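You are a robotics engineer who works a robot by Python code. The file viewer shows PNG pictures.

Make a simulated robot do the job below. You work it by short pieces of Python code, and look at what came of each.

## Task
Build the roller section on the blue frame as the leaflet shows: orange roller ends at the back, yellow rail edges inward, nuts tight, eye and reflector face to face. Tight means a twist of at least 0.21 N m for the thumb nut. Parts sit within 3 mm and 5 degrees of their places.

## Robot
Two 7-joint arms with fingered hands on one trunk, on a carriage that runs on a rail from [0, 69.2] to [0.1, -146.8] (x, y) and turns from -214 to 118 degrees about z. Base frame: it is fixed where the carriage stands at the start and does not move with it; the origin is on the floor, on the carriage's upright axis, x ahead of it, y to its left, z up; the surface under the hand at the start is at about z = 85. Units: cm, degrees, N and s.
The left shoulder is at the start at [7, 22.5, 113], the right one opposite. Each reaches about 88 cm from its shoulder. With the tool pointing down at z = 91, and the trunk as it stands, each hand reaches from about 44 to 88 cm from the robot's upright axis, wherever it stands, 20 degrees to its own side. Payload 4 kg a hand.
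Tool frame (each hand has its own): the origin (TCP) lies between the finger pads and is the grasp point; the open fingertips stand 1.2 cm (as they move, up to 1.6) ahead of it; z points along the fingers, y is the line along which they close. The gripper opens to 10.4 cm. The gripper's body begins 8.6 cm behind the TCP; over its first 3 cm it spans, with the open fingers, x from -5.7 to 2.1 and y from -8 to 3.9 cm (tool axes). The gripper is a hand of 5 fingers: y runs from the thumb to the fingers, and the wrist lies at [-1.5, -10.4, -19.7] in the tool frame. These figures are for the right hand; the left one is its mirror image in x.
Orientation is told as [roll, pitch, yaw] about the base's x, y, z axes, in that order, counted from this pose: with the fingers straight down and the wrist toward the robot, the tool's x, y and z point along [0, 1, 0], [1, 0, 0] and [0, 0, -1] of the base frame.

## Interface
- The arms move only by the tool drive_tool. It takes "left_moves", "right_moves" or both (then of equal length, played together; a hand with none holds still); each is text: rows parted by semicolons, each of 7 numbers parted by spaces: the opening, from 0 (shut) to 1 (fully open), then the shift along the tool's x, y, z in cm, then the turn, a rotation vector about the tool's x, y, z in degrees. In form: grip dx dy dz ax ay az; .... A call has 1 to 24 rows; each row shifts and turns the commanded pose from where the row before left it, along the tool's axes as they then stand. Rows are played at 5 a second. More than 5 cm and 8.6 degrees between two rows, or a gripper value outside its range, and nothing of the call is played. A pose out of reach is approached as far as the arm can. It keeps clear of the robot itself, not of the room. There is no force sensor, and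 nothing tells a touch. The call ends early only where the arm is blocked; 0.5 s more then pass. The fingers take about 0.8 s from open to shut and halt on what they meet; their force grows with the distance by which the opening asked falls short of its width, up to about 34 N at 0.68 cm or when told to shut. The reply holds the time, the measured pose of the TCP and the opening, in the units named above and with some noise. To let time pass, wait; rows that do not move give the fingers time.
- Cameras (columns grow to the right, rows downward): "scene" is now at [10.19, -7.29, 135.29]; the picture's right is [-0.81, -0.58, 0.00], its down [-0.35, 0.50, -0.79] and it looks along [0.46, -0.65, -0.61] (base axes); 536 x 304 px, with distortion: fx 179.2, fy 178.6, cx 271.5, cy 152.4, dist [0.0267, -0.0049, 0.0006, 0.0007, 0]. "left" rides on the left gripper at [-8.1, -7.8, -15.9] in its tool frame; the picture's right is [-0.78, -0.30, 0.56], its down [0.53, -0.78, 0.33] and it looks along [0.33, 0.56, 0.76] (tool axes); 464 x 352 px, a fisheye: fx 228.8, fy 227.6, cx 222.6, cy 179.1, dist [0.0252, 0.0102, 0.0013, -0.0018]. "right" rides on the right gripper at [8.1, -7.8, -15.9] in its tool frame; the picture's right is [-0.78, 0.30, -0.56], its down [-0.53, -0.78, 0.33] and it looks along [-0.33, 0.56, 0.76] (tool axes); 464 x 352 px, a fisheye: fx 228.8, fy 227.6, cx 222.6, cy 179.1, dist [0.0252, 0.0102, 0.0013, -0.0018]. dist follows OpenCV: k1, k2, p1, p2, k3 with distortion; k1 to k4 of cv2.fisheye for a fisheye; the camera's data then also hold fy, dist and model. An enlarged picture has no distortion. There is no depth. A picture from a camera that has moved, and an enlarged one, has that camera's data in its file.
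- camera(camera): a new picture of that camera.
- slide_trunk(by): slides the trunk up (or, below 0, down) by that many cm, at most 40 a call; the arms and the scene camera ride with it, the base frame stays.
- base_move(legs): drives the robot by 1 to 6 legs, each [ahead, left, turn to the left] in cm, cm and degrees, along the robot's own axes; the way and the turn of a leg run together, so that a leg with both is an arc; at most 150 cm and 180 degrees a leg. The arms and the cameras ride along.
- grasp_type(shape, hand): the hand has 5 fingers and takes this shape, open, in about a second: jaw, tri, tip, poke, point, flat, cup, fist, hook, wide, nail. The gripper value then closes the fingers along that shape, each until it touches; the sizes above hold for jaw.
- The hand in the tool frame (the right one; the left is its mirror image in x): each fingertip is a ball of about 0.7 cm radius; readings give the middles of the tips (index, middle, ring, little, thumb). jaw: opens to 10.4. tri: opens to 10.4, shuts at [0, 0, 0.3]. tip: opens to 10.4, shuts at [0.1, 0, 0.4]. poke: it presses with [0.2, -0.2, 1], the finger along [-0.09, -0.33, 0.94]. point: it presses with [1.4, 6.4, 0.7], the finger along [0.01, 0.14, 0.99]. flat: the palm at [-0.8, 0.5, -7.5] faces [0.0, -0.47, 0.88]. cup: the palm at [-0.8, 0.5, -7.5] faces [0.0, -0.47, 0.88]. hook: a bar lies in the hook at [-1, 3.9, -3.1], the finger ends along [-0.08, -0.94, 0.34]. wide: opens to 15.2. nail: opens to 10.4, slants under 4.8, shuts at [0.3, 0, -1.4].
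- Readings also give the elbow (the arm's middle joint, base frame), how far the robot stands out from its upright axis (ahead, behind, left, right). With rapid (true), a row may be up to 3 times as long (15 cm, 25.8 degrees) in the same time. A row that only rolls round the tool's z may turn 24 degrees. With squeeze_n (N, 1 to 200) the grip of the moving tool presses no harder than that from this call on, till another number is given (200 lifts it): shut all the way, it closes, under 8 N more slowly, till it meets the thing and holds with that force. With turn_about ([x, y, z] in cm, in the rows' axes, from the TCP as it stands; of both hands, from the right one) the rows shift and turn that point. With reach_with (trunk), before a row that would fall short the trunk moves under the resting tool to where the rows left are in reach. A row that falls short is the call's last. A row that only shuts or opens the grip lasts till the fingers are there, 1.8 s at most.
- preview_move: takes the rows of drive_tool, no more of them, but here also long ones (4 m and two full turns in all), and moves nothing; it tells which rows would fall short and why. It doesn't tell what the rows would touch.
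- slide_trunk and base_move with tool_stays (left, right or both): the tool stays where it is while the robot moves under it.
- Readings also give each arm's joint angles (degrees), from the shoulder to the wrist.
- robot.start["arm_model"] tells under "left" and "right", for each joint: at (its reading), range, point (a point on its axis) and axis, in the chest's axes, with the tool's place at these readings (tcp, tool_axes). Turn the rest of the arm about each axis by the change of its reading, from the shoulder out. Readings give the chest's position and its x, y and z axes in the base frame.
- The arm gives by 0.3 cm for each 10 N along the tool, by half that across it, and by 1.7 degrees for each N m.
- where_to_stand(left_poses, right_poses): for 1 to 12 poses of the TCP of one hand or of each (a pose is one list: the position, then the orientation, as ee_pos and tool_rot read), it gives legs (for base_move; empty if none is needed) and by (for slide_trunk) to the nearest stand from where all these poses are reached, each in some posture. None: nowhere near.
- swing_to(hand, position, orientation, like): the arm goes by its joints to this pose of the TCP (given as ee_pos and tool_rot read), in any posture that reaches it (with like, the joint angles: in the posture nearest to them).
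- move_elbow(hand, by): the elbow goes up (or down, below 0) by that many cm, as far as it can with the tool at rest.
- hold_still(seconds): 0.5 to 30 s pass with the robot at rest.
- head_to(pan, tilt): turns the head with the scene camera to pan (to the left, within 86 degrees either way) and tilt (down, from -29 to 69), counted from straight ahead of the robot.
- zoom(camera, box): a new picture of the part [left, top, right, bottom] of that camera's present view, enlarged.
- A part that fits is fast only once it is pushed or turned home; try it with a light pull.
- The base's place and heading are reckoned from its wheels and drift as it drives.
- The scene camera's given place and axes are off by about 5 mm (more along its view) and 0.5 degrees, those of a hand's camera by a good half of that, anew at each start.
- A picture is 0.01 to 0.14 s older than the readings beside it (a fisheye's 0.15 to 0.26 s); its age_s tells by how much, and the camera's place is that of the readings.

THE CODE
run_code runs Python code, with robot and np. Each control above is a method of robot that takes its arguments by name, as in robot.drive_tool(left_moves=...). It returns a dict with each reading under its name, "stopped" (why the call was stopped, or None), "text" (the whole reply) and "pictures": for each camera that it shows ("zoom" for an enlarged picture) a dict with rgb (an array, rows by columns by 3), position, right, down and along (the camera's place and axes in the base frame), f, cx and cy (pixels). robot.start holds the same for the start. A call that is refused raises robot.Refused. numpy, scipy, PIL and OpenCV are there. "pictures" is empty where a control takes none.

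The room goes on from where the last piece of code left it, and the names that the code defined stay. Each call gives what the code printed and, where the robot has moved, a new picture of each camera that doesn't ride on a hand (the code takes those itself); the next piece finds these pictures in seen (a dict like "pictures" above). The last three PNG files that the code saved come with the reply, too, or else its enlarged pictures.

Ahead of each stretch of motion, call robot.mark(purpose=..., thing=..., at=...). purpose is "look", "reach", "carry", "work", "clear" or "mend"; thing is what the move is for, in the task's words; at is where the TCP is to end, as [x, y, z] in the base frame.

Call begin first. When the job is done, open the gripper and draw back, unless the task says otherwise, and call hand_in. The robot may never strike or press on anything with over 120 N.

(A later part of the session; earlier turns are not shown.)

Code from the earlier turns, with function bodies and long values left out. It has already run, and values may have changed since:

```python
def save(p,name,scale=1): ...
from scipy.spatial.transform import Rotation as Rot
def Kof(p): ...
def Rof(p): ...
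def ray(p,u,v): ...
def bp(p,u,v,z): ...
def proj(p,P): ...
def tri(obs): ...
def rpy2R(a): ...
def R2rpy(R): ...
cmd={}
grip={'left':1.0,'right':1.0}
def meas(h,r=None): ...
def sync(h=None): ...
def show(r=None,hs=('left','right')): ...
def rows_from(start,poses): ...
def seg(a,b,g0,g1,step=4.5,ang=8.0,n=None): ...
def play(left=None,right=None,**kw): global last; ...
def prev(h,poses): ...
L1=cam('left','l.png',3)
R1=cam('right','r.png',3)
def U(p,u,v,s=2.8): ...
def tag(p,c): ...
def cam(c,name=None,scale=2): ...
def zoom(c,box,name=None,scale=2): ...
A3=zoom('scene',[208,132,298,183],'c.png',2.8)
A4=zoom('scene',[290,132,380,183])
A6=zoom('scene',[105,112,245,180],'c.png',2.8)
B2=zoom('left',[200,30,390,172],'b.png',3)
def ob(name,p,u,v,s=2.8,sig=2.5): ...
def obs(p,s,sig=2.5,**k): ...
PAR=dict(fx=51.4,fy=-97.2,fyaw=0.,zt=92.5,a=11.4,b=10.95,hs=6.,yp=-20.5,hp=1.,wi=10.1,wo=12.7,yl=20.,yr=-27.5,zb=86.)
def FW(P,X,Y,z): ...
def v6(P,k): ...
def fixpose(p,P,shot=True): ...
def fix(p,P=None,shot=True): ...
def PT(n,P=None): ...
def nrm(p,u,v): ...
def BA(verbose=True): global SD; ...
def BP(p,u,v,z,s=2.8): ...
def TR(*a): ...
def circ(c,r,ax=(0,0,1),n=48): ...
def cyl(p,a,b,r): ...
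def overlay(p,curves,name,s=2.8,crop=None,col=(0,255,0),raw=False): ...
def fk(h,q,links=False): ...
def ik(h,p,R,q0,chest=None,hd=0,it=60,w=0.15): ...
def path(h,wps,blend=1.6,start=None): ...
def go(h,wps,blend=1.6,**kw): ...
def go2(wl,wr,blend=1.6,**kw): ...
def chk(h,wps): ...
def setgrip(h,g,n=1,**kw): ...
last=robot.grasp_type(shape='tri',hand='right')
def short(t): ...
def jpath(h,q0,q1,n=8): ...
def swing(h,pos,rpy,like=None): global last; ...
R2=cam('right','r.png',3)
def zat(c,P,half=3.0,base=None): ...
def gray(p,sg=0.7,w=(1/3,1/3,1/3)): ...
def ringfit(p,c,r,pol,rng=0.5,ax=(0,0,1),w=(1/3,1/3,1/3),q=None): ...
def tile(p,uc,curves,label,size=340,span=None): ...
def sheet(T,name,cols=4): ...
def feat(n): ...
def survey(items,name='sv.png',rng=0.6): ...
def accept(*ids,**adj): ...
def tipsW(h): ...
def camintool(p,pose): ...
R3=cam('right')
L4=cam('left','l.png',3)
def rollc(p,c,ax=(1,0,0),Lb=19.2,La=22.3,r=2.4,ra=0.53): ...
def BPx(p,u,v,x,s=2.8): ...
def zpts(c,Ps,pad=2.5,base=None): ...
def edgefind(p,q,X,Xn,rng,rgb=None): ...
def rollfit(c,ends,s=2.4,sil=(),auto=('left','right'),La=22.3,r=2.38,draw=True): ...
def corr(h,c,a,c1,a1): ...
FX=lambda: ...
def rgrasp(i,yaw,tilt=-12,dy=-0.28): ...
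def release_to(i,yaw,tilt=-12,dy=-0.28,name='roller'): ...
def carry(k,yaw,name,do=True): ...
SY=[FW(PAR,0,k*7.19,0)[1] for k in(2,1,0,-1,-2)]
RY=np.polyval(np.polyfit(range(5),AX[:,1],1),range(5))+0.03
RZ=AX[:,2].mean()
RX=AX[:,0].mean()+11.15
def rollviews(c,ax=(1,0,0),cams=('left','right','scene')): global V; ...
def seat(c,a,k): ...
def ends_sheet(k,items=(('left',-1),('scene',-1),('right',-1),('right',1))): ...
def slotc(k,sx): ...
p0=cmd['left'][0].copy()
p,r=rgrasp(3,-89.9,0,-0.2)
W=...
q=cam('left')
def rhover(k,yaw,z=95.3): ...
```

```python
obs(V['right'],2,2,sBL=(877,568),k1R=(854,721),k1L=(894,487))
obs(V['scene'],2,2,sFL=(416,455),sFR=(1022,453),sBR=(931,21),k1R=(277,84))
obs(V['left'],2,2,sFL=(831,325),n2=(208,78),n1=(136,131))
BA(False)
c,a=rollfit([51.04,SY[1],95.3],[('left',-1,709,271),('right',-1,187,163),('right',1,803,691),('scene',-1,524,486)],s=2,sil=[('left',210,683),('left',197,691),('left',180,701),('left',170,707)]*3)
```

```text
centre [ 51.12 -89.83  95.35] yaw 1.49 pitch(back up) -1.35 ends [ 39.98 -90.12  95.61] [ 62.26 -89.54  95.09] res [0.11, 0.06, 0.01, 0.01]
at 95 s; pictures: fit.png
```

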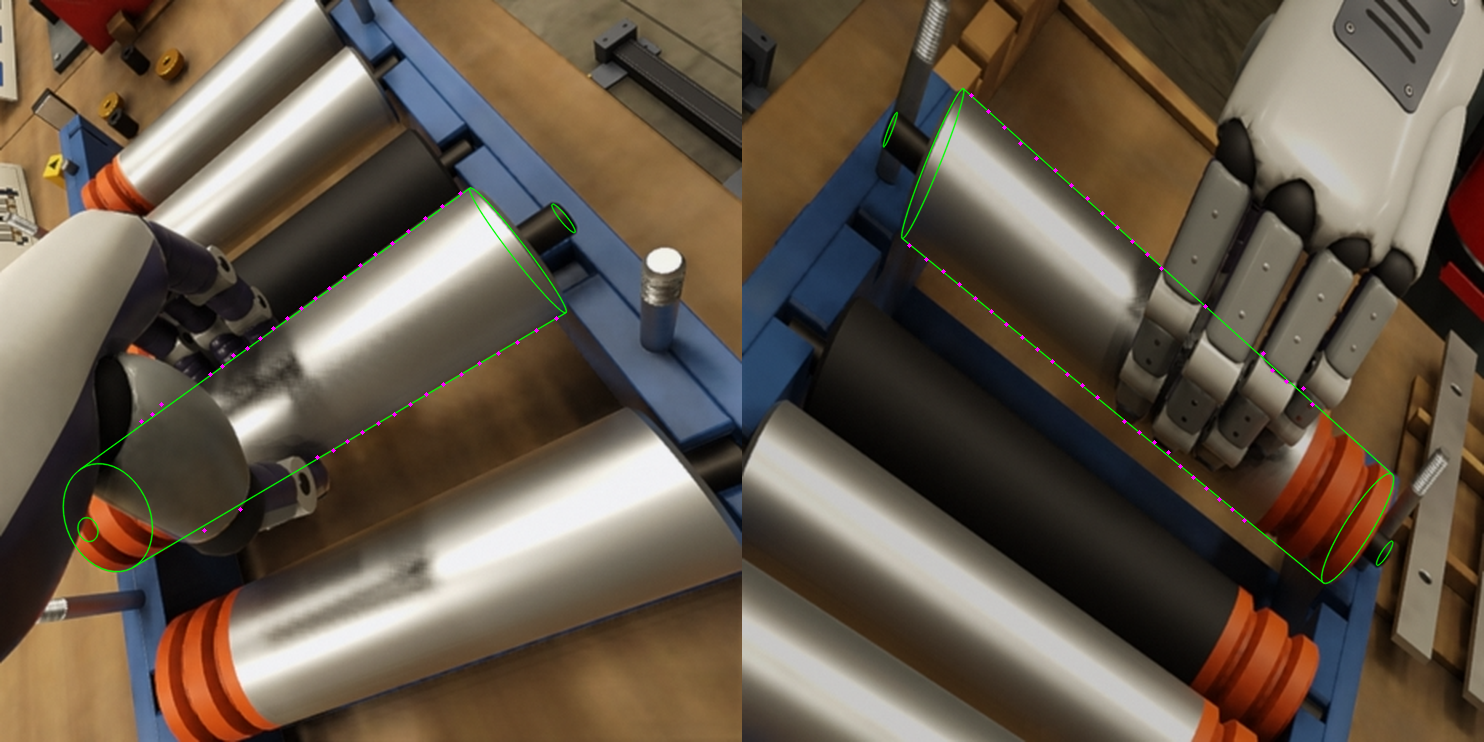

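```python
seat(c,a,1); ends_sheet(1)
```

```text
[ 50.86 -90.13  91.75] [  1.35   0.02 -91.35]
left [51.05, -89.86, 91.9] [1.4, -0.1, -91.2] gap 3.46 J [92.0, 38.0, -109.0, 98.0, 116.0, -42.0, -47.0] elb [35.0, -54.0, 122.0]
t 96.2 base [0.0, -96.26, -0.3] chest [0.06, -95.55, 121.29]
lag [0.19 0.27 0.15]
at 96 s; pictures: scene, sv.png
```

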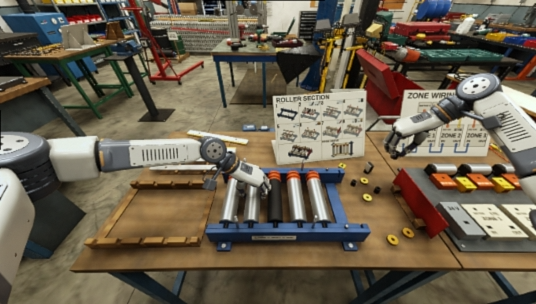

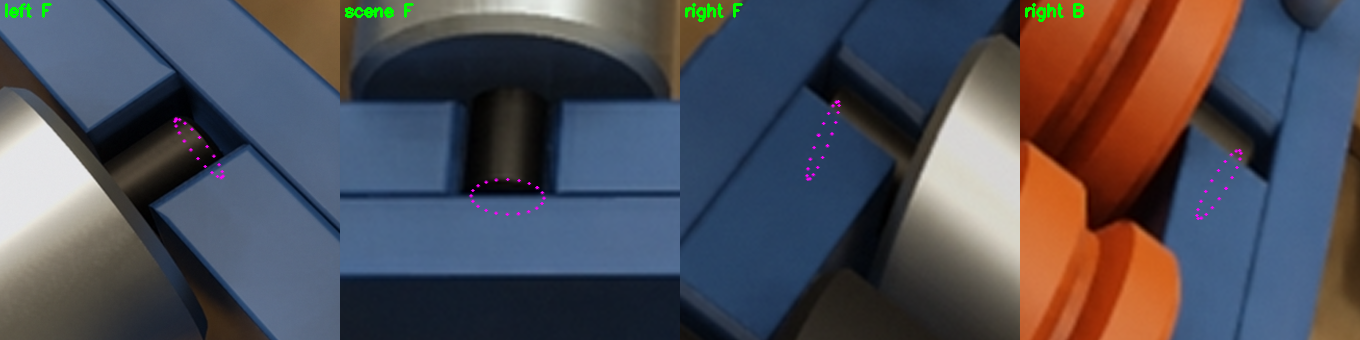

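```python
zk=PAR['zk']
print('k1',[BP(B2,u,v,zk,3) for u,v in((826,651),(865,682),(128,1168),(145,1203))],PT('k1L'),PT('k1R'))
print('k2',[BP(A6,u,v,zk) for u,v in((464,394),(433,432),(1352,393),(1343,431))],PT('k2L'),PT('k2R'))
print('thick',BPx(A3,200,242,PT('k2R')[0]-1.27),BPx(A3,200,257,PT('k2R')[0]-1.27))
z1=PAR['zr1']
print('r1',[BP(A6,u,v,z1) for u,v in((493,338),(527,294),(538,285),(1362,338),(1376,286))],PT('r1L'),PT('r1R'))
print('r1 thick',BPx(A3,200,98,PT('r1R')[0]-1.45),BPx(A3,200,133,PT('r1R')[0]-1.45))
print('battens',[BP(A6,u,v,zk-0.42) for u,v in((655,551),(687,551),(989,551),(1018,551),(890,221),(1158,221))])
print('plate',BP(A6,491,574,85.35),BP(A6,1307,243,85.35))
print('r2',[BP(B2,u,v,PAR['zr2'],3) for u,v in((670,387),(691,425),(75,766),(79,804))],PT('r2L'),PT('r2R'))
print('spacer bottom',BP(A4,1153,650,84.9),PT('sp1'))
```

```text
k1 [array([ 70.41, -79.32,  87.17]), array([ 68.04, -79.29,  87.17]), array([ 70.32, -44.57,  87.17]), array([ 67.97, -44.68,  87.17])] [ 69.18 -51.13  87.17] [ 69.21 -72.72  87.17]
k2 [array([ 75.6 , -44.55,  87.17]), array([ 73.23, -44.56,  87.17]), array([ 75.66, -79.25,  87.17]), array([ 73.28, -79.29,  87.17])] [ 74.43 -51.14  87.17] [ 74.39 -72.69  87.17]
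thick [ 73.12 -74.94  87.19] [ 73.12 -74.85  86.71]
r1 [array([ 78.38, -44.6 ,  87.85]), array([ 81.44, -44.49,  87.85]), array([ 82.09, -44.63,  87.85]), array([ 78.39, -79.31,  87.85]), array([ 82.04, -79.31,  87.85])] [ 79.55 -51.1   87.85] [ 79.57 -72.69  87.85]
r1 thick [ 78.12 -74.03  87.99] [ 78.12 -73.82  86.85]
battens [array([ 66.93, -55.56,  86.75]), array([ 66.92, -56.71,  86.75]), array([ 66.91, -67.55,  86.75]), array([ 66.91, -68.59,  86.75]), array([ 88.67, -56.61,  86.75]), array([ 88.68, -68.47,  86.75])]
plate [ 67.23 -48.94  85.35] [ 89.05 -74.8   85.35]
r2 [array([ 90.3 , -84.45,  86.06]), array([ 87.21, -83.64,  86.06]), array([ 99.59, -50.93,  86.06]), array([ 96.44, -50.1 ,  86.06])] [ 96.78 -57.    86.06] [ 90.98 -77.76  86.06]
spacer bottom [  61.23 -129.45   84.9 ] [  61.36 -129.45   87.32]
at 96 s; pictures: none, as the robot has not moved
```

```python
def shape(h,s):
    global last
    last=robot.grasp_type(shape=s,hand=h); grip[h]=1.0
p0=cmd['left'][0].copy()
robot.mark(purpose='clear',thing='seated roller',at=list(p0+[0,0,9])); setgrip('left',0.51)
K1=(PT('k1L')+PT('k1R'))/2; K2=(PT('k2L')+PT('k2R'))/2; print(K1,K2)
robot.mark(purpose='reach',thing='first keeper strip',at=[K1[0],K1[1],87.3])
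W=[(p0+[0,-0.05,4],None,0.51,2),([p0[0]+1,p0[1]+1,102],None,0.56,3.5),([K1[0],K1[1],101],[0,0,0],0.8)]
print(short(chk('left',W+[([K1[0],K1[1],87.3],None,0.4)])))
go('left',W); shape('left','tri'); show(); print(last['left_fingertips'])
```

```text
[ 69.2  -61.92  87.17] [ 74.41 -61.92  87.17]
every row is in reach
left [69.47, -61.75, 101.06] [-0.1, 0.0, -0.3] gap 9.84 J [112.0, 48.0, -126.0, 79.0, 87.0, -42.0, 36.0] elb [30.0, -49.0, 129.0]
right [57.96, -136.16, 105.18] [0.1, 0.2, 80.1] gap 0.98 J [71.0, 54.0, -45.0, 63.0, 102.0, -100.0, -70.0] elb [27.0, -145.0, 115.0]
t 102.3 base [0.0, -96.26, -0.3] chest [0.03, -95.82, 120.79]
[[-0.84, 5.7, 0.26], [0.89, 5.85, 0.4], [2.43, -0.68, -5.11], [3.78, -0.85, -5.85], [-0.02, -5.86, 0.18]]
at 102 s; pictures: scene
```

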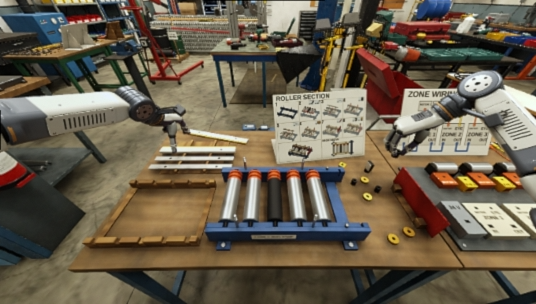

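```python
survey({'left':['k1R','k2R','r1R','r2R','sBL','k1L']},rng=0.4)
p=zoom('scene',[195,150,385,258],'a.png',2.4)
```

```text
0 left k1R off [ 0.04 -0.05] score 6.6
1 left k2R off [ 0.04 -0.08] score 6.3
2 left r1R off [ 0.08 -0.11] score 7.1
3 left r2R off [-0.01 -0.13] score 7.8
out of view left sBL
4 left k1L off [ 0.22 -0.28] score 1.7
at 102 s; pictures: sv.png, a.png
```

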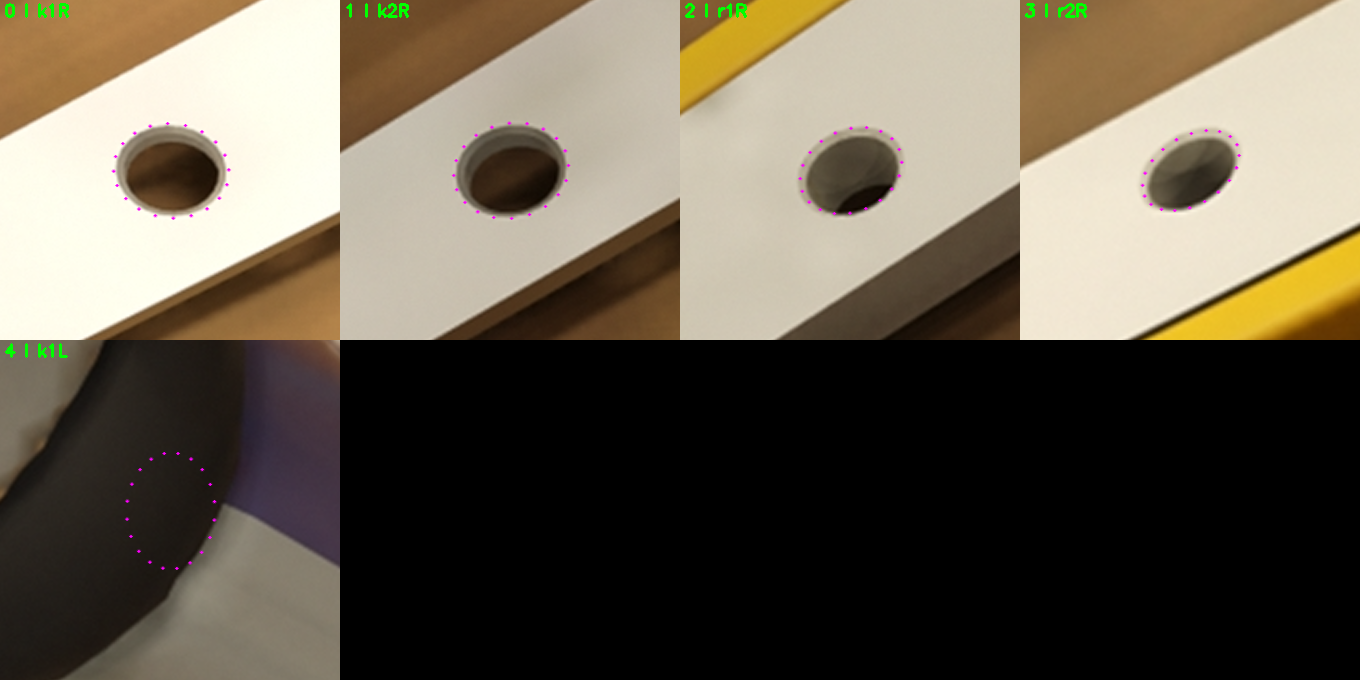

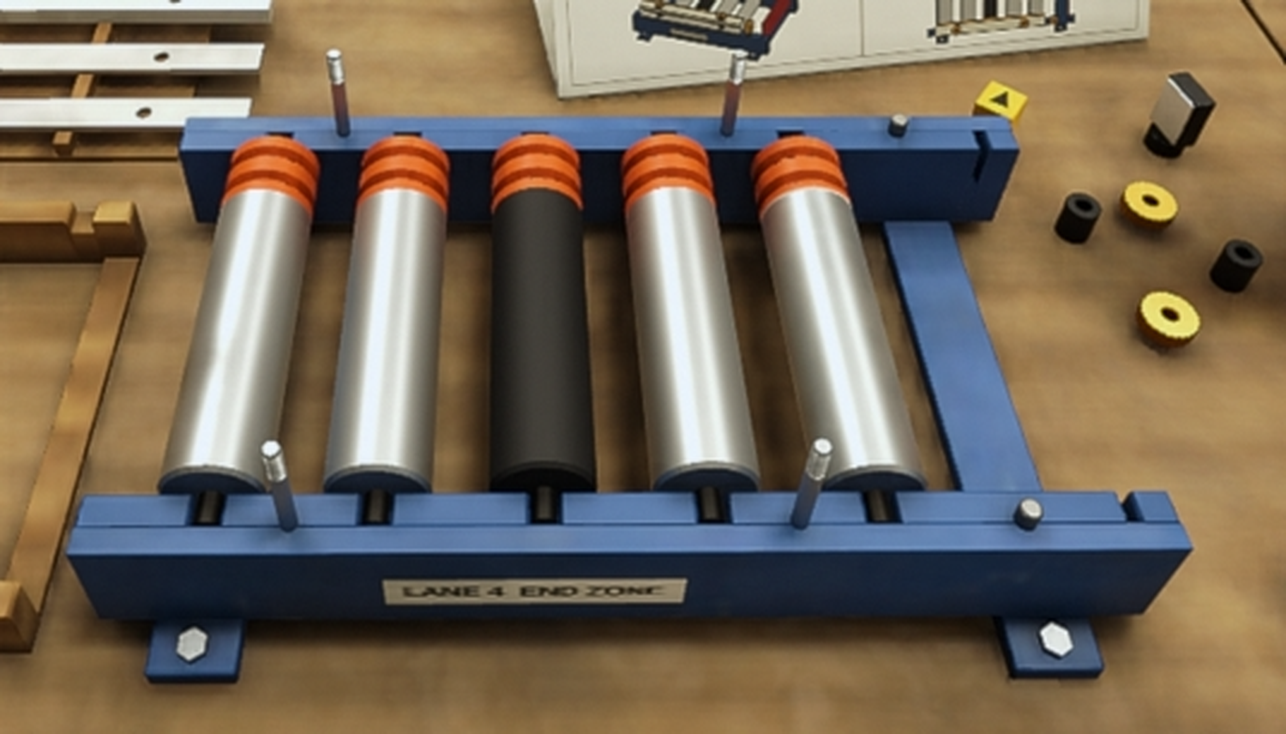

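```python
accept(0,1,2,3); BA(False)
CT={'left':{},'right':{}}
def logct(p,r=None):
    h=p['cam']
    if h in CT: CT[h].setdefault(p['shot'],camintool(p,meas(h,r)))
for h in('left','right'):
    logct(tag(dict(robot.start['pictures'][h]),h),robot.start)
def fake(h,pos,rot): return {h+'_ee_pos':pos,h+'_tool_rot':rot}
logct(L1,fake('left',[42.04,-52.95,113.02],[0,0,-0.2])); logct(L4,fake('left',[48.74,-44.86,97.06],[-0.1,-0.2,-89.8]))
logct(R1,fake('right',[39.2,-145.0,112.72],[0,0.1,-0.4])); logct(R2,fake('right',[44.82,-95.31,102.07],[0.1,0.1,90])); logct(R3,fake('right',[44.94,-95.15,87.22],[0.1,0.1,90]))
def actual(h,p=None):
    p=p or cam(h); logct(p)
    t=np.mean([v[0] for v in CT[h].values()],0); Rm=Rot.from_matrix(np.array([v[1] for v in CT[h].values()])).mean().as_matrix()
    R=Rot.from_matrix(Rof(p)).as_matrix()@Rm.T; return np.array(p['position'])-R@t,R
for h in('left','right'):
    a=actual(h); print(h,a[0],R2rpy(a[1]),'cmd',cmd[h][0],R2rpy(cmd[h][1])); print(np.array([v[0] for v in CT[h].values()]))
K1=(PT('k1L')+PT('k1R'))/2; K2=(PT('k2L')+PT('k2R'))/2; print(K1,K2,PAR['zt'])
```

```text
left [ 69.47 -61.86 100.96] [-0.11  0.03 -0.37] cmd [ 69.2  -61.92 101.  ] [0. 0. 0.]
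[[ -8.43  -7.81 -15.89]
 [ -8.16  -7.89 -16.07]
 [ -8.08  -7.7  -15.95]
 [ -8.36  -7.8  -15.85]]
right [  58.1  -136.19  105.21] [ 0.13  0.18 80.08] cmd [  58. -136.  105.] [ 0.  0. 80.]
[[  8.2   -7.56 -15.96]
 [  8.05  -7.75 -15.96]
 [  8.01  -7.8  -15.87]
 [  8.14  -7.81 -15.91]
 [  7.91  -7.74 -15.96]]
[ 69.21 -61.93  87.18] [ 74.42 -61.93  87.18] 92.27512687841795
at 102 s; pictures: none, as the robot has not moved
```

```python
cmd['left']=(cmd['left'][0]+[0.12,0.12,0.03],cmd['left'][1])
g=np.array([K1[0],K1[1],87.33])
robot.mark(purpose='reach',thing='first keeper strip',at=list(g))
go('left',[(g+[0,0,4],[0,0,0.2],0.35,3.2),(g,None,0.35,1.6)]); show(hs=['left']); print(tipsW('left'))
setgrip('left',0,squeeze_n=15); show(hs=['left']); print(last['left_fingertips'])
p=zat('left',K1,5); save(p,'a.png',1.8)
p=zat('scene',K1,6); save(p,'b.png',1.8)
```

```text
left [69.19, -62.01, 87.15] [0.0, -0.2, 0.2] gap 3.58 J [93.0, 46.0, -121.0, 75.0, 71.0, -32.0, 46.0] elb [32.0, -50.0, 121.0]
t 104.5 base [0.0, -96.26, -0.3] chest [0.03, -95.69, 120.86]
[[ 71.7  -62.81  86.74]
 [ 71.65 -61.11  86.8 ]
 [ 68.44 -59.56  92.61]
 [ 68.34 -58.42  93.35]
 [ 66.73 -62.11  86.86]]
left [69.12, -61.96, 87.1] [-0.1, 0.0, 0.1] gap 1.64 J [93.0, 46.0, -121.0, 75.0, 71.0, -32.0, 46.0] elb [32.0, -50.0, 121.0]
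t 106.1 base [0.0, -96.26, -0.3] chest [0.08, -95.67, 120.85]
[[-0.85, 0.82, 0.25], [0.86, 0.87, 0.07], [2.55, -0.73, -6.02], [3.58, -0.68, -6.64], [-0.21, -0.23, -0.21]]
at 106 s; pictures: scene, a.png, b.png
```

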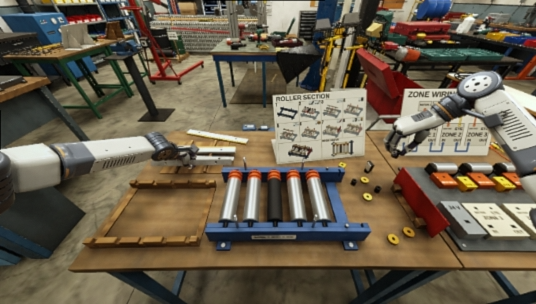

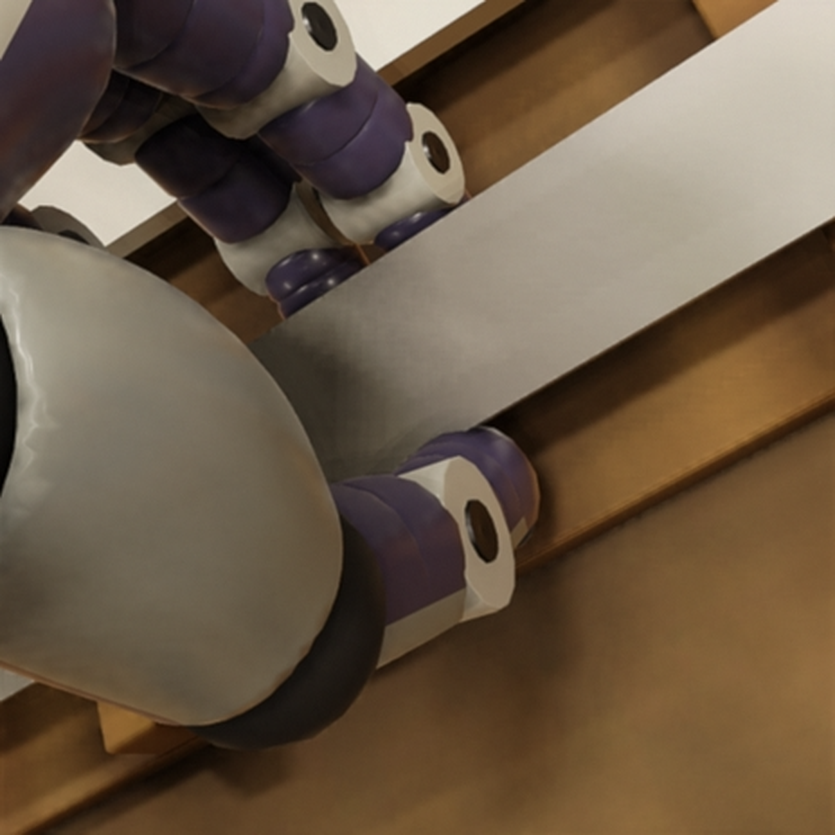

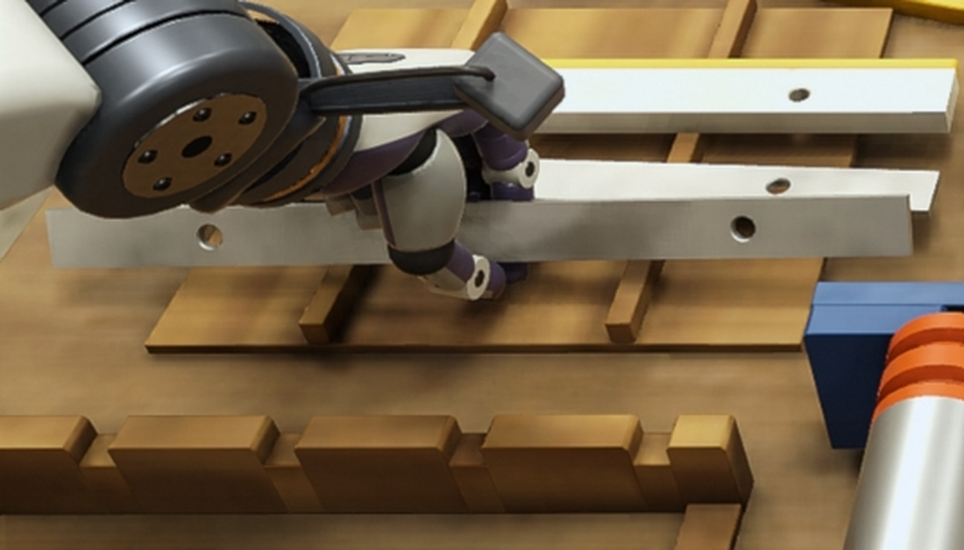

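```python
Sx=zpts('scene',[[66,-44,87],[66,-80,87],[80,-44,87],[80,-80,87]],1); save(Sx,'b.png',2.8)
Lx=zpts('left',[[68,-62,87],[68,-80,87],[80,-62,87],[80,-80,87]],2); save(Lx,'a.png',2.4)
Rx=zpts('right',[[68,-44,87],[68,-80,87],[80,-44,87],[80,-80,87],[69,-62,96]],2); save(Rx,'c.png',2.4)
```

```text
at 106 s; pictures: b.png, a.png, c.png
```

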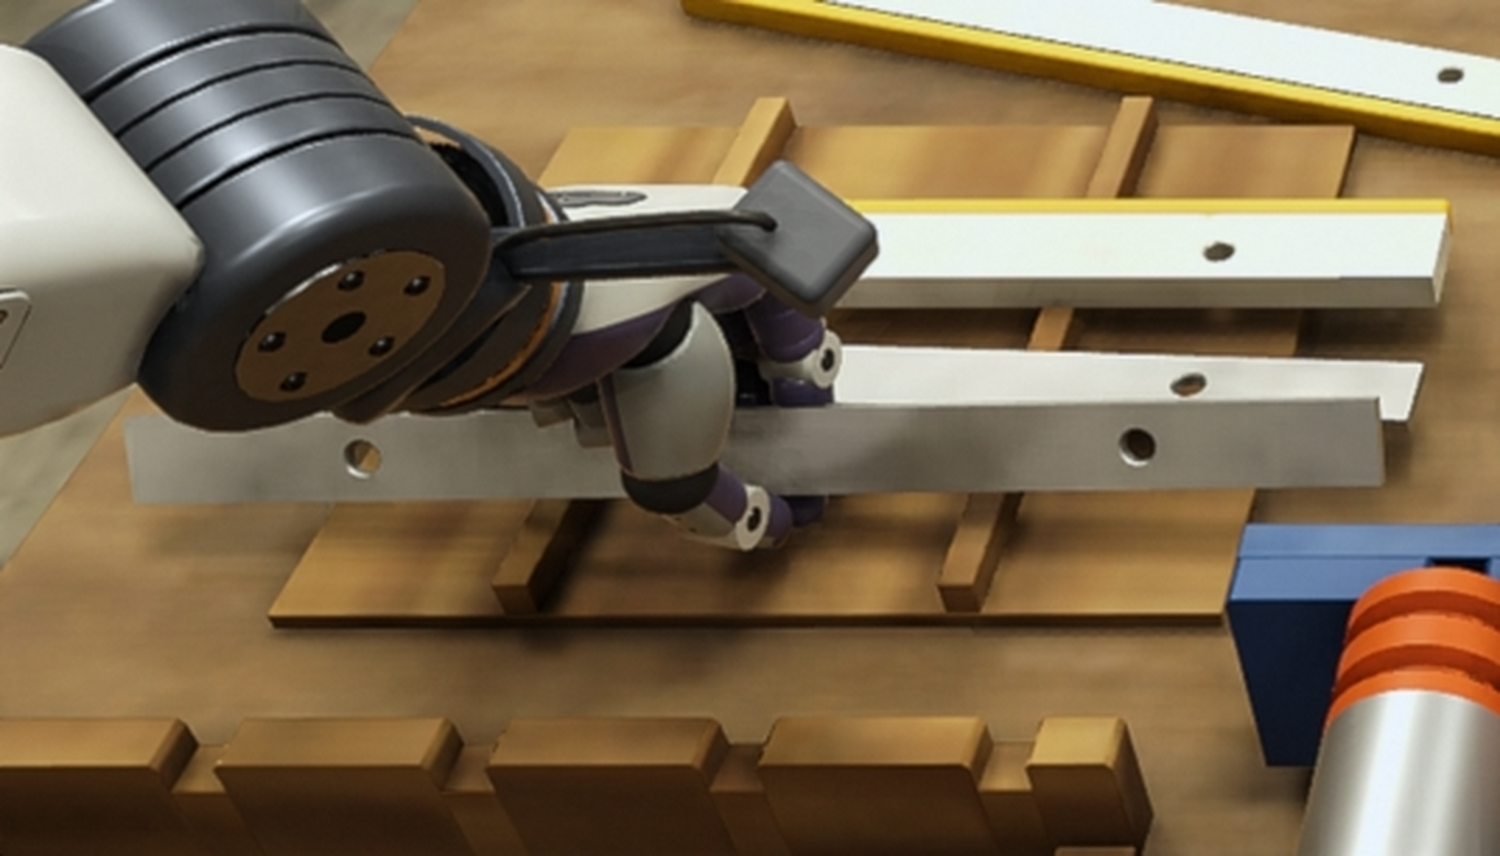

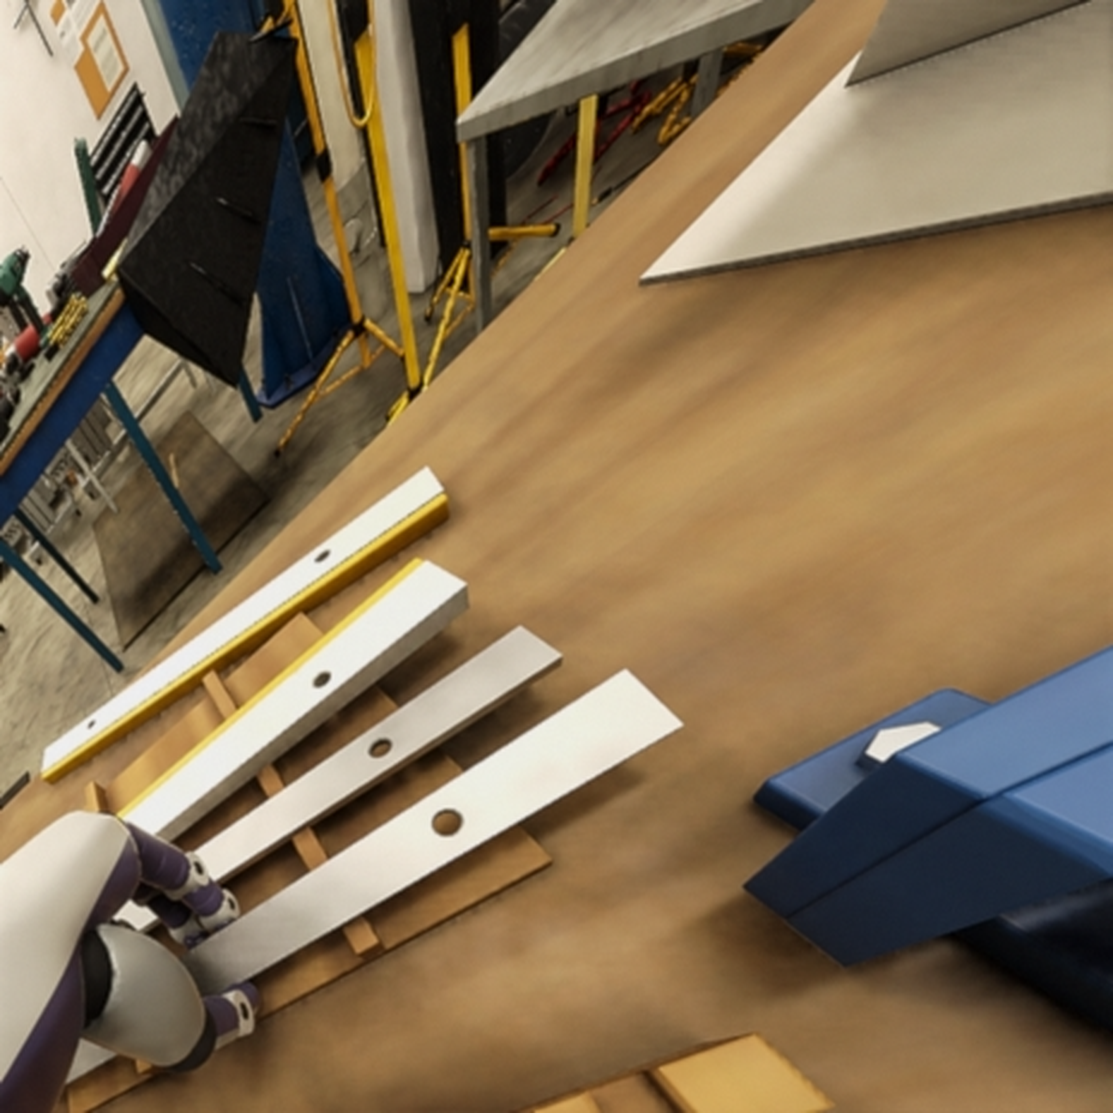

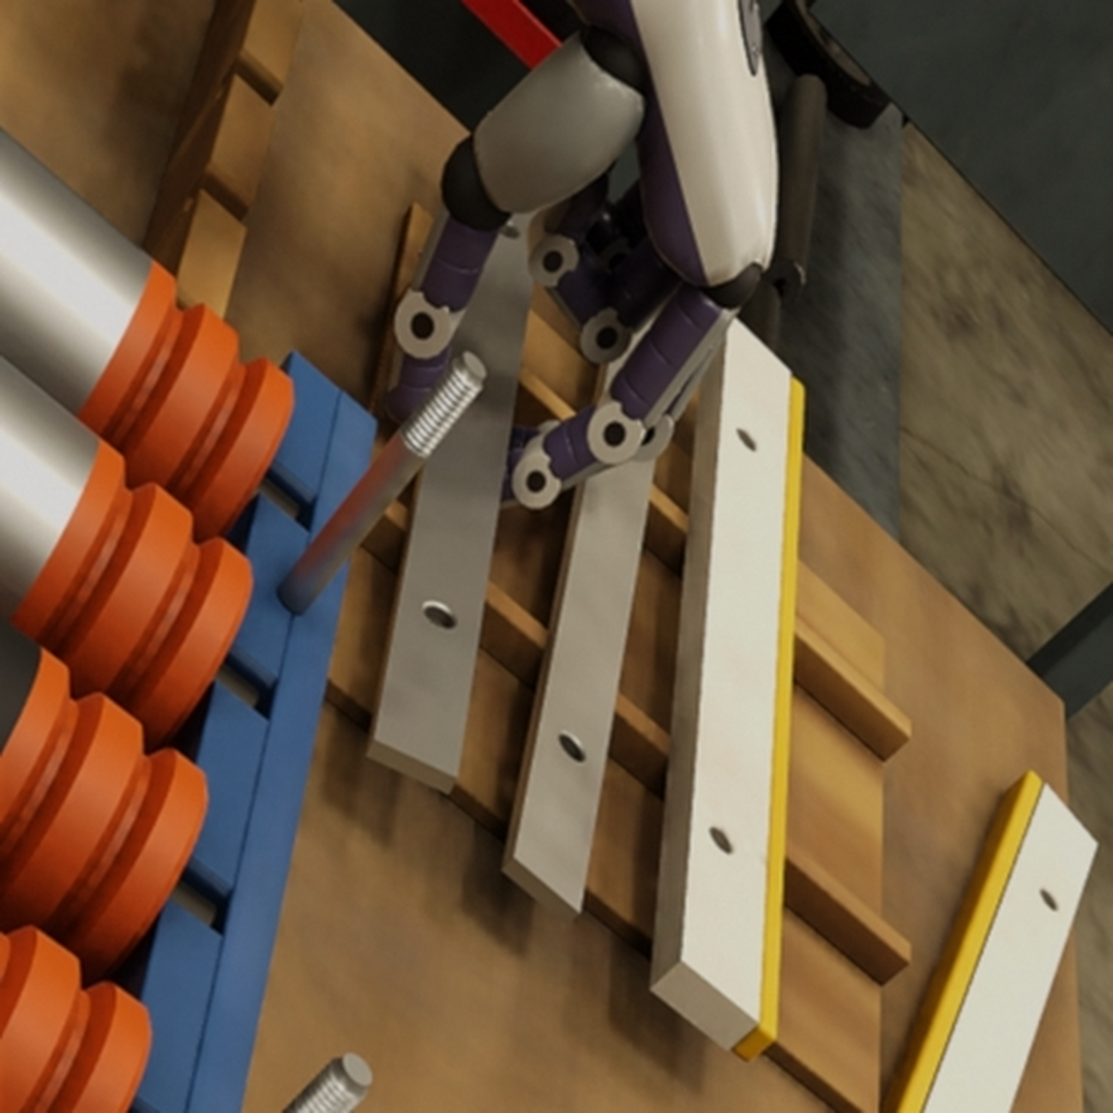

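```python
robot.mark(purpose='mend',thing='first keeper strip',at=list(cmd['left'][0]))
P0,Rr=cmd['left']
play(left=[(P0,Rr,g_) for g_ in (0.05,0.1,0.14,0.18,0.22,0.25,0.28,0.31,0.33,0.33)]); show(hs=['left']); print(last['left_fingertips'])
```

```text
left [69.2, -62.05, 87.2] [-0.1, 0.0, 0.1] gap 3.41 J [93.0, 46.0, -121.0, 75.0, 71.0, -32.0, 46.0] elb [32.0, -50.0, 121.0]
t 109.5 base [0.0, -96.26, -0.3] chest [0.06, -95.67, 120.86]
[[-1.0, 2.42, 0.42], [0.8, 2.51, 0.42], [2.44, -0.75, -5.48], [3.64, -0.81, -6.14], [0.0, -2.56, 0.31]]
at 110 s; pictures: scene
```

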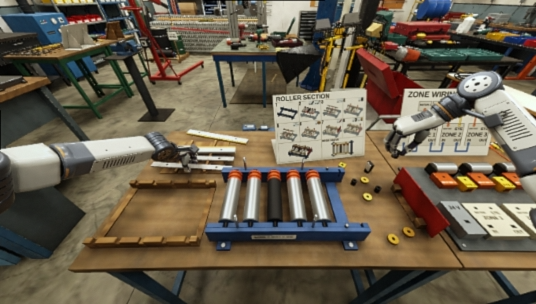

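```python
Sx=zpts('scene',[[66,-44,87],[66,-80,87],[80,-44,87],[80,-80,87]],1); save(Sx,'b.png',2.8)
Lx=zat('left',K1,5); overlay(Lx,[circ(t,0.7,t-Lx['position']) for t in tipsW('left')[[0,1,4]]],'a.png',2)
Rx=zat('right',K1,5); overlay(Rx,[circ(t,0.7,t-Rx['position']) for t in tipsW('left')[[0,1,4]]],'c.png',2)
```

```text
at 110 s; pictures: b.png, a.png, c.png
```

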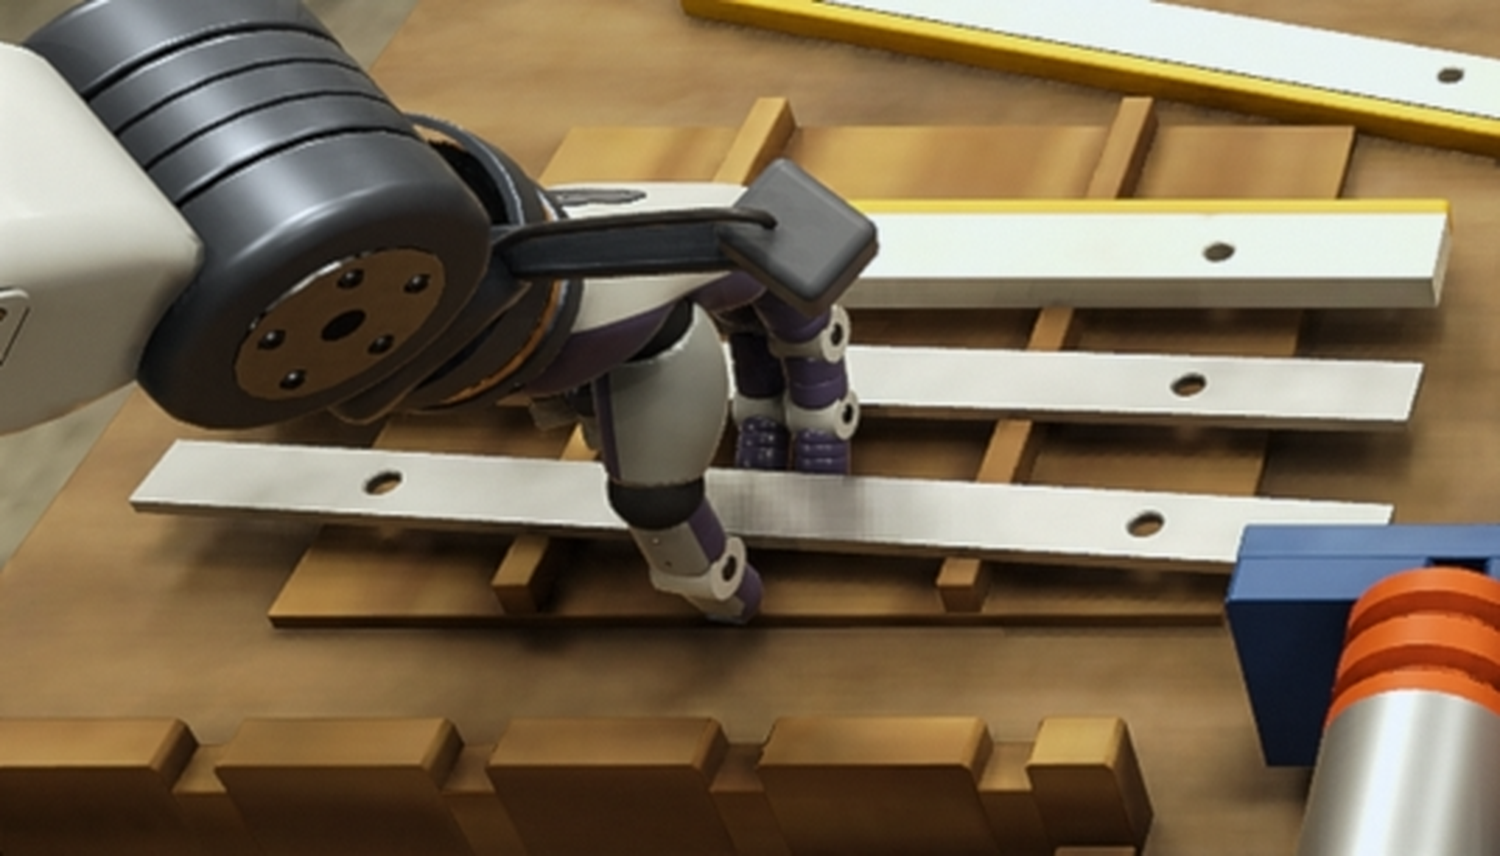

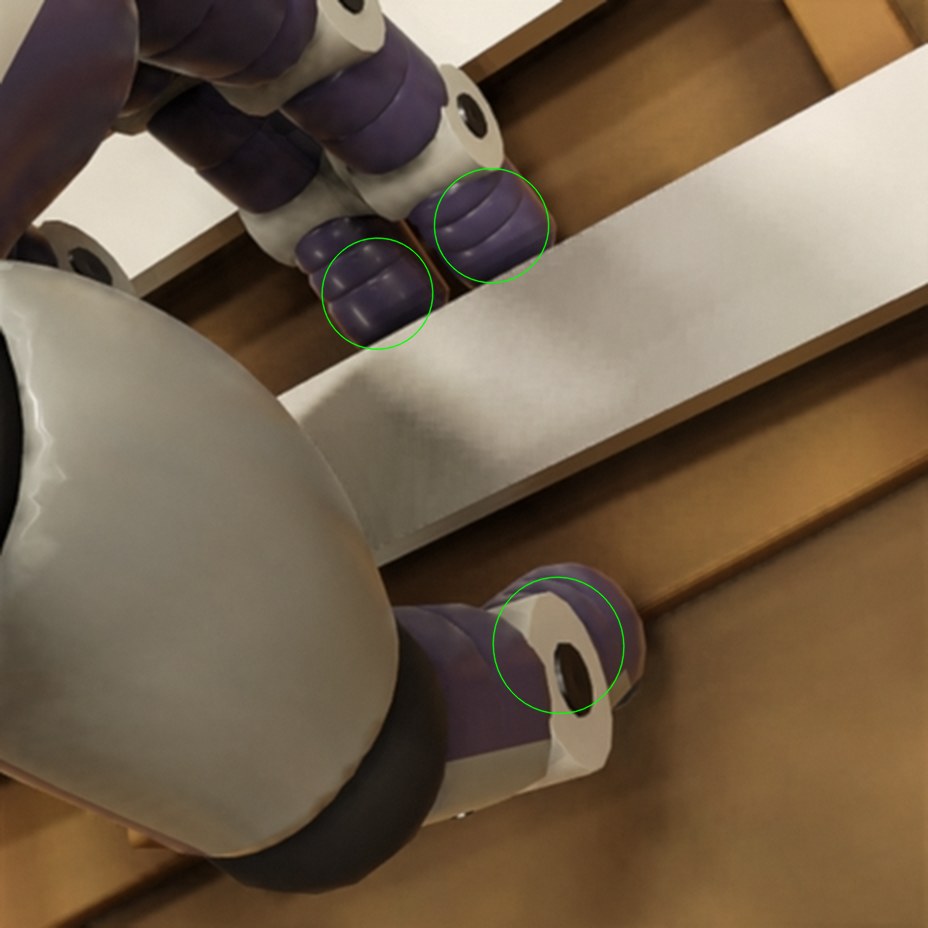

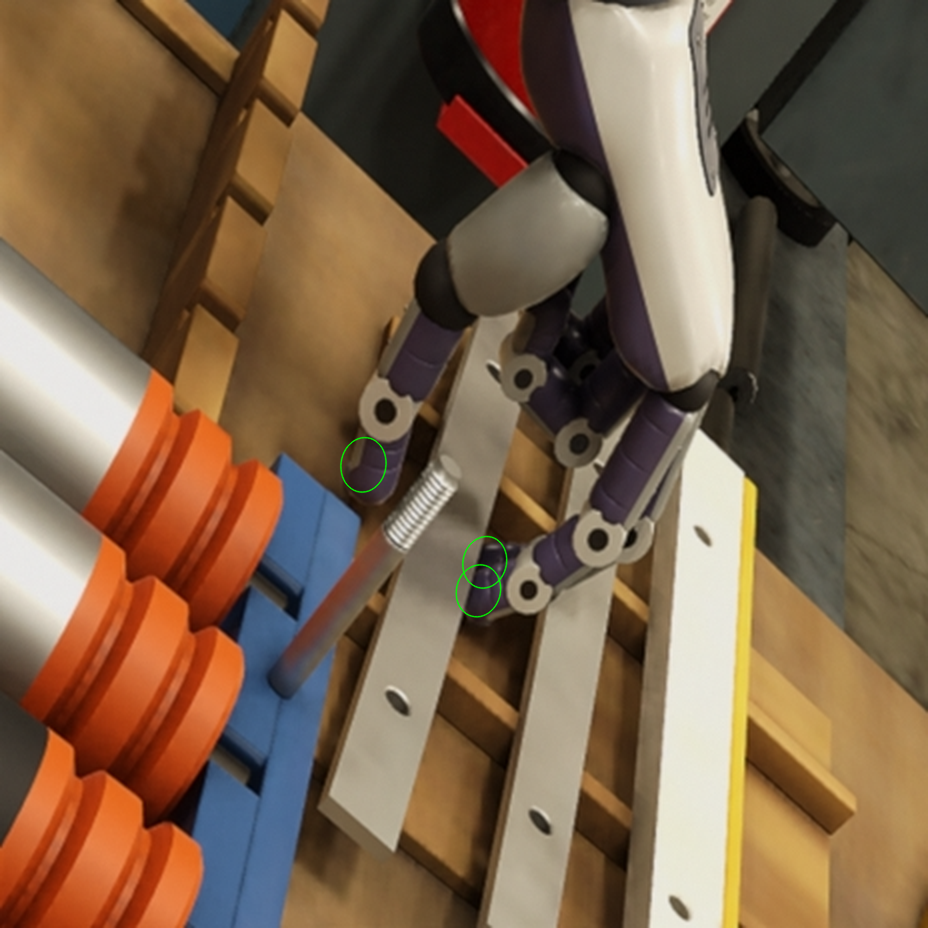

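```python
hl,hr=BP(Sx,383,483,PAR['zk']),BP(Sx,1145,524,PAR['zk']); print(hl,hr,'k2R',BP(Sx,1187,385,PAR['zk']),'r1R',BP(Sx,1218,251,PAR['zr1']),PT('r1R'))
K1=(hl+hr)/2; yw=np.degrees(np.arctan2(-(hl-hr)[0],(hl-hr)[1])); print(K1,yw)
g=np.array([K1[0],K1[1],87.9])
robot.mark(purpose='mend',thing='first keeper strip',at=list(g))
go('left',[(g,[0,0,yw],0.3,0.4)],blend=1); show(hs=['left'])
setgrip('left',0,squeeze_n=6); show(hs=['left']); print(last['left_fingertips'])
Lx=zat('left',K1,5); save(Lx,'a.png',1.6)
Sx=zpts('scene',[[66,-44,87],[66,-80,87],[80,-44,87],[80,-80,87]],1); save(Sx,'b.png',2)
```

```text
[ 70.42 -51.3   87.18] [ 68.8  -72.77  87.18] k2R [ 74.41 -72.71  87.18] r1R [ 79.62 -72.65  87.86] [ 79.61 -72.72  87.86]
[ 69.61 -62.03  87.18] -4.314619348213062
left [69.66, -61.95, 87.9] [-0.1, -0.1, -4.5] gap 2.86 J [93.0, 47.0, -120.0, 73.0, 78.0, -31.0, 35.0] elb [32.0, -50.0, 121.0]
t 110.6 base [0.0, -96.26, -0.3] chest [0.06, -95.68, 120.86]
left [69.63, -61.96, 87.89] [-0.1, -0.1, -4.5] gap 1.95 J [93.0, 47.0, -120.0, 73.0, 78.0, -31.0, 35.0] elb [32.0, -50.0, 121.0]
t 112.0 base [0.0, -96.26, -0.3] chest [0.05, -95.68, 120.86]
[[-0.81, 1.56, 0.39], [0.89, 1.68, 0.47], [2.53, -0.69, -6.04], [3.62, -0.82, -6.61], [0.0, -1.86, 0.29]]
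at 112 s; pictures: scene, a.png, b.png
```

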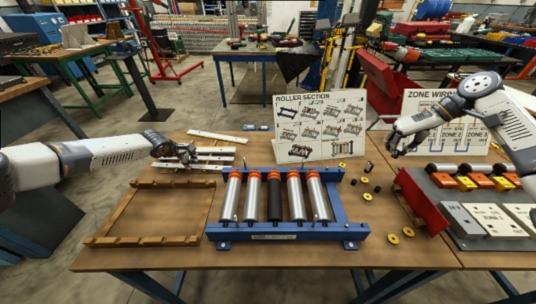

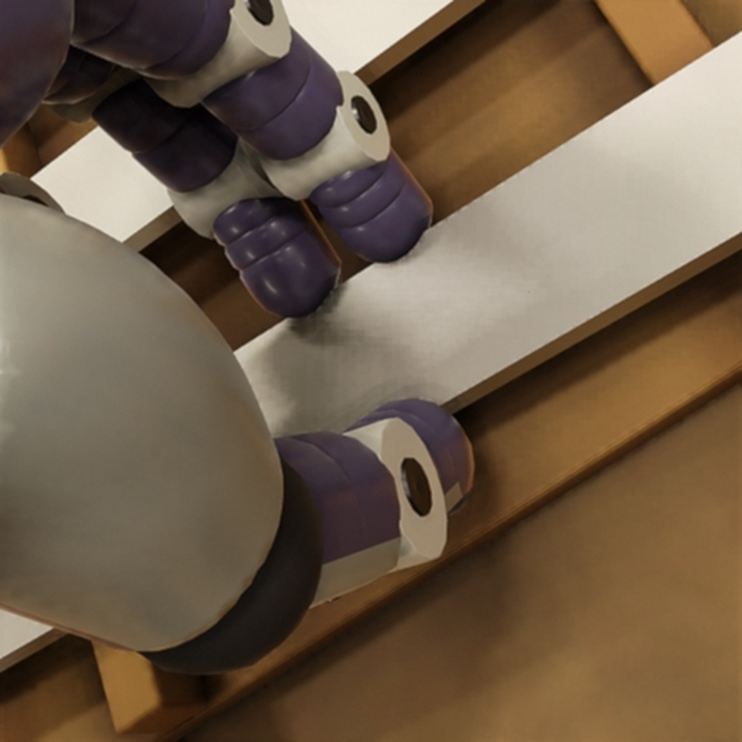

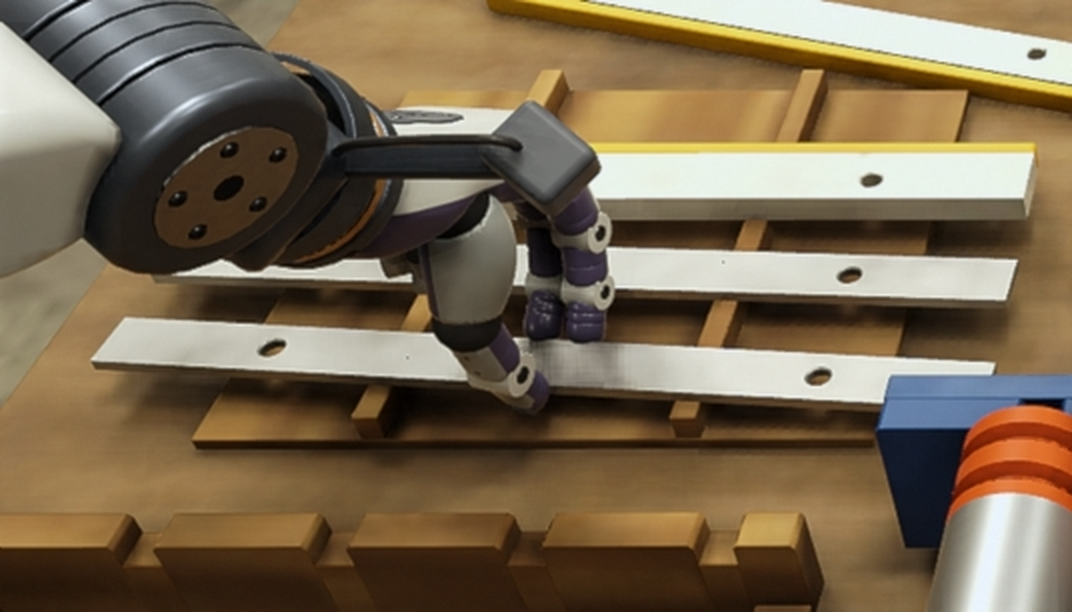

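```python
g=np.array([K1[0],K1[1],87.52]); Rr=cmd['left'][1]
play(left=[(cmd['left'][0],Rr,0.28),(g+[0,0,0.15],Rr,0.28),(g,Rr,0.28),(g,Rr,0.28)],squeeze_n=6); show(hs=['left'])
setgrip('left',0,squeeze_n=7); show(hs=['left']); print(last['left_fingertips'])
robot.mark(purpose='carry',thing='first keeper strip',at=[62.5,-97.3,100])
go('left',[(g+[0,0,2.5],None,0,0.8)]); show(hs=['left']); print(last['left_fingertips'])
Lx=zat('left',K1+[0,0,2.5],5); save(Lx,'a.png',1.6)
Sx=zpts('scene',[[66,-44,87],[66,-80,87],[80,-44,87],[80,-80,87]],1); save(Sx,'b.png',2)
```

```text
left [69.57, -61.99, 87.39] [-0.1, -0.1, -4.5] gap 2.75 J [92.0, 46.0, -120.0, 72.0, 78.0, -30.0, 35.0] elb [32.0, -50.0, 121.0]
t 113.7 base [0.0, -96.26, -0.3] chest [0.07, -95.67, 120.86]
left [69.56, -61.97, 87.37] [-0.1, -0.1, -4.5] gap 1.84 J [92.0, 46.0, -120.0, 72.0, 78.0, -30.0, 35.0] elb [32.0, -50.0, 121.0]
t 114.8 base [0.0, -96.26, -0.3] chest [0.08, -95.67, 120.86]
[[-0.91, 1.55, 0.48], [0.75, 1.64, 0.31], [2.32, -0.73, -6.01], [3.66, -0.79, -6.67], [0.18, -1.77, 0.29]]
left [69.61, -62.02, 89.91] [-0.1, -0.1, -4.5] gap 1.8 J [95.0, 47.0, -120.0, 74.0, 79.0, -32.0, 34.0] elb [32.0, -50.0, 122.0]
t 116.2 base [0.0, -96.26, -0.3] chest [0.11, -95.77, 121.26]
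[[-1.02, 1.54, 0.5], [0.85, 1.75, 0.38], [2.51, -0.36, -6.62], [3.75, -0.64, -7.15], [0.18, -1.77, 0.29]]
at 116 s; pictures: scene, a.png, b.png
```

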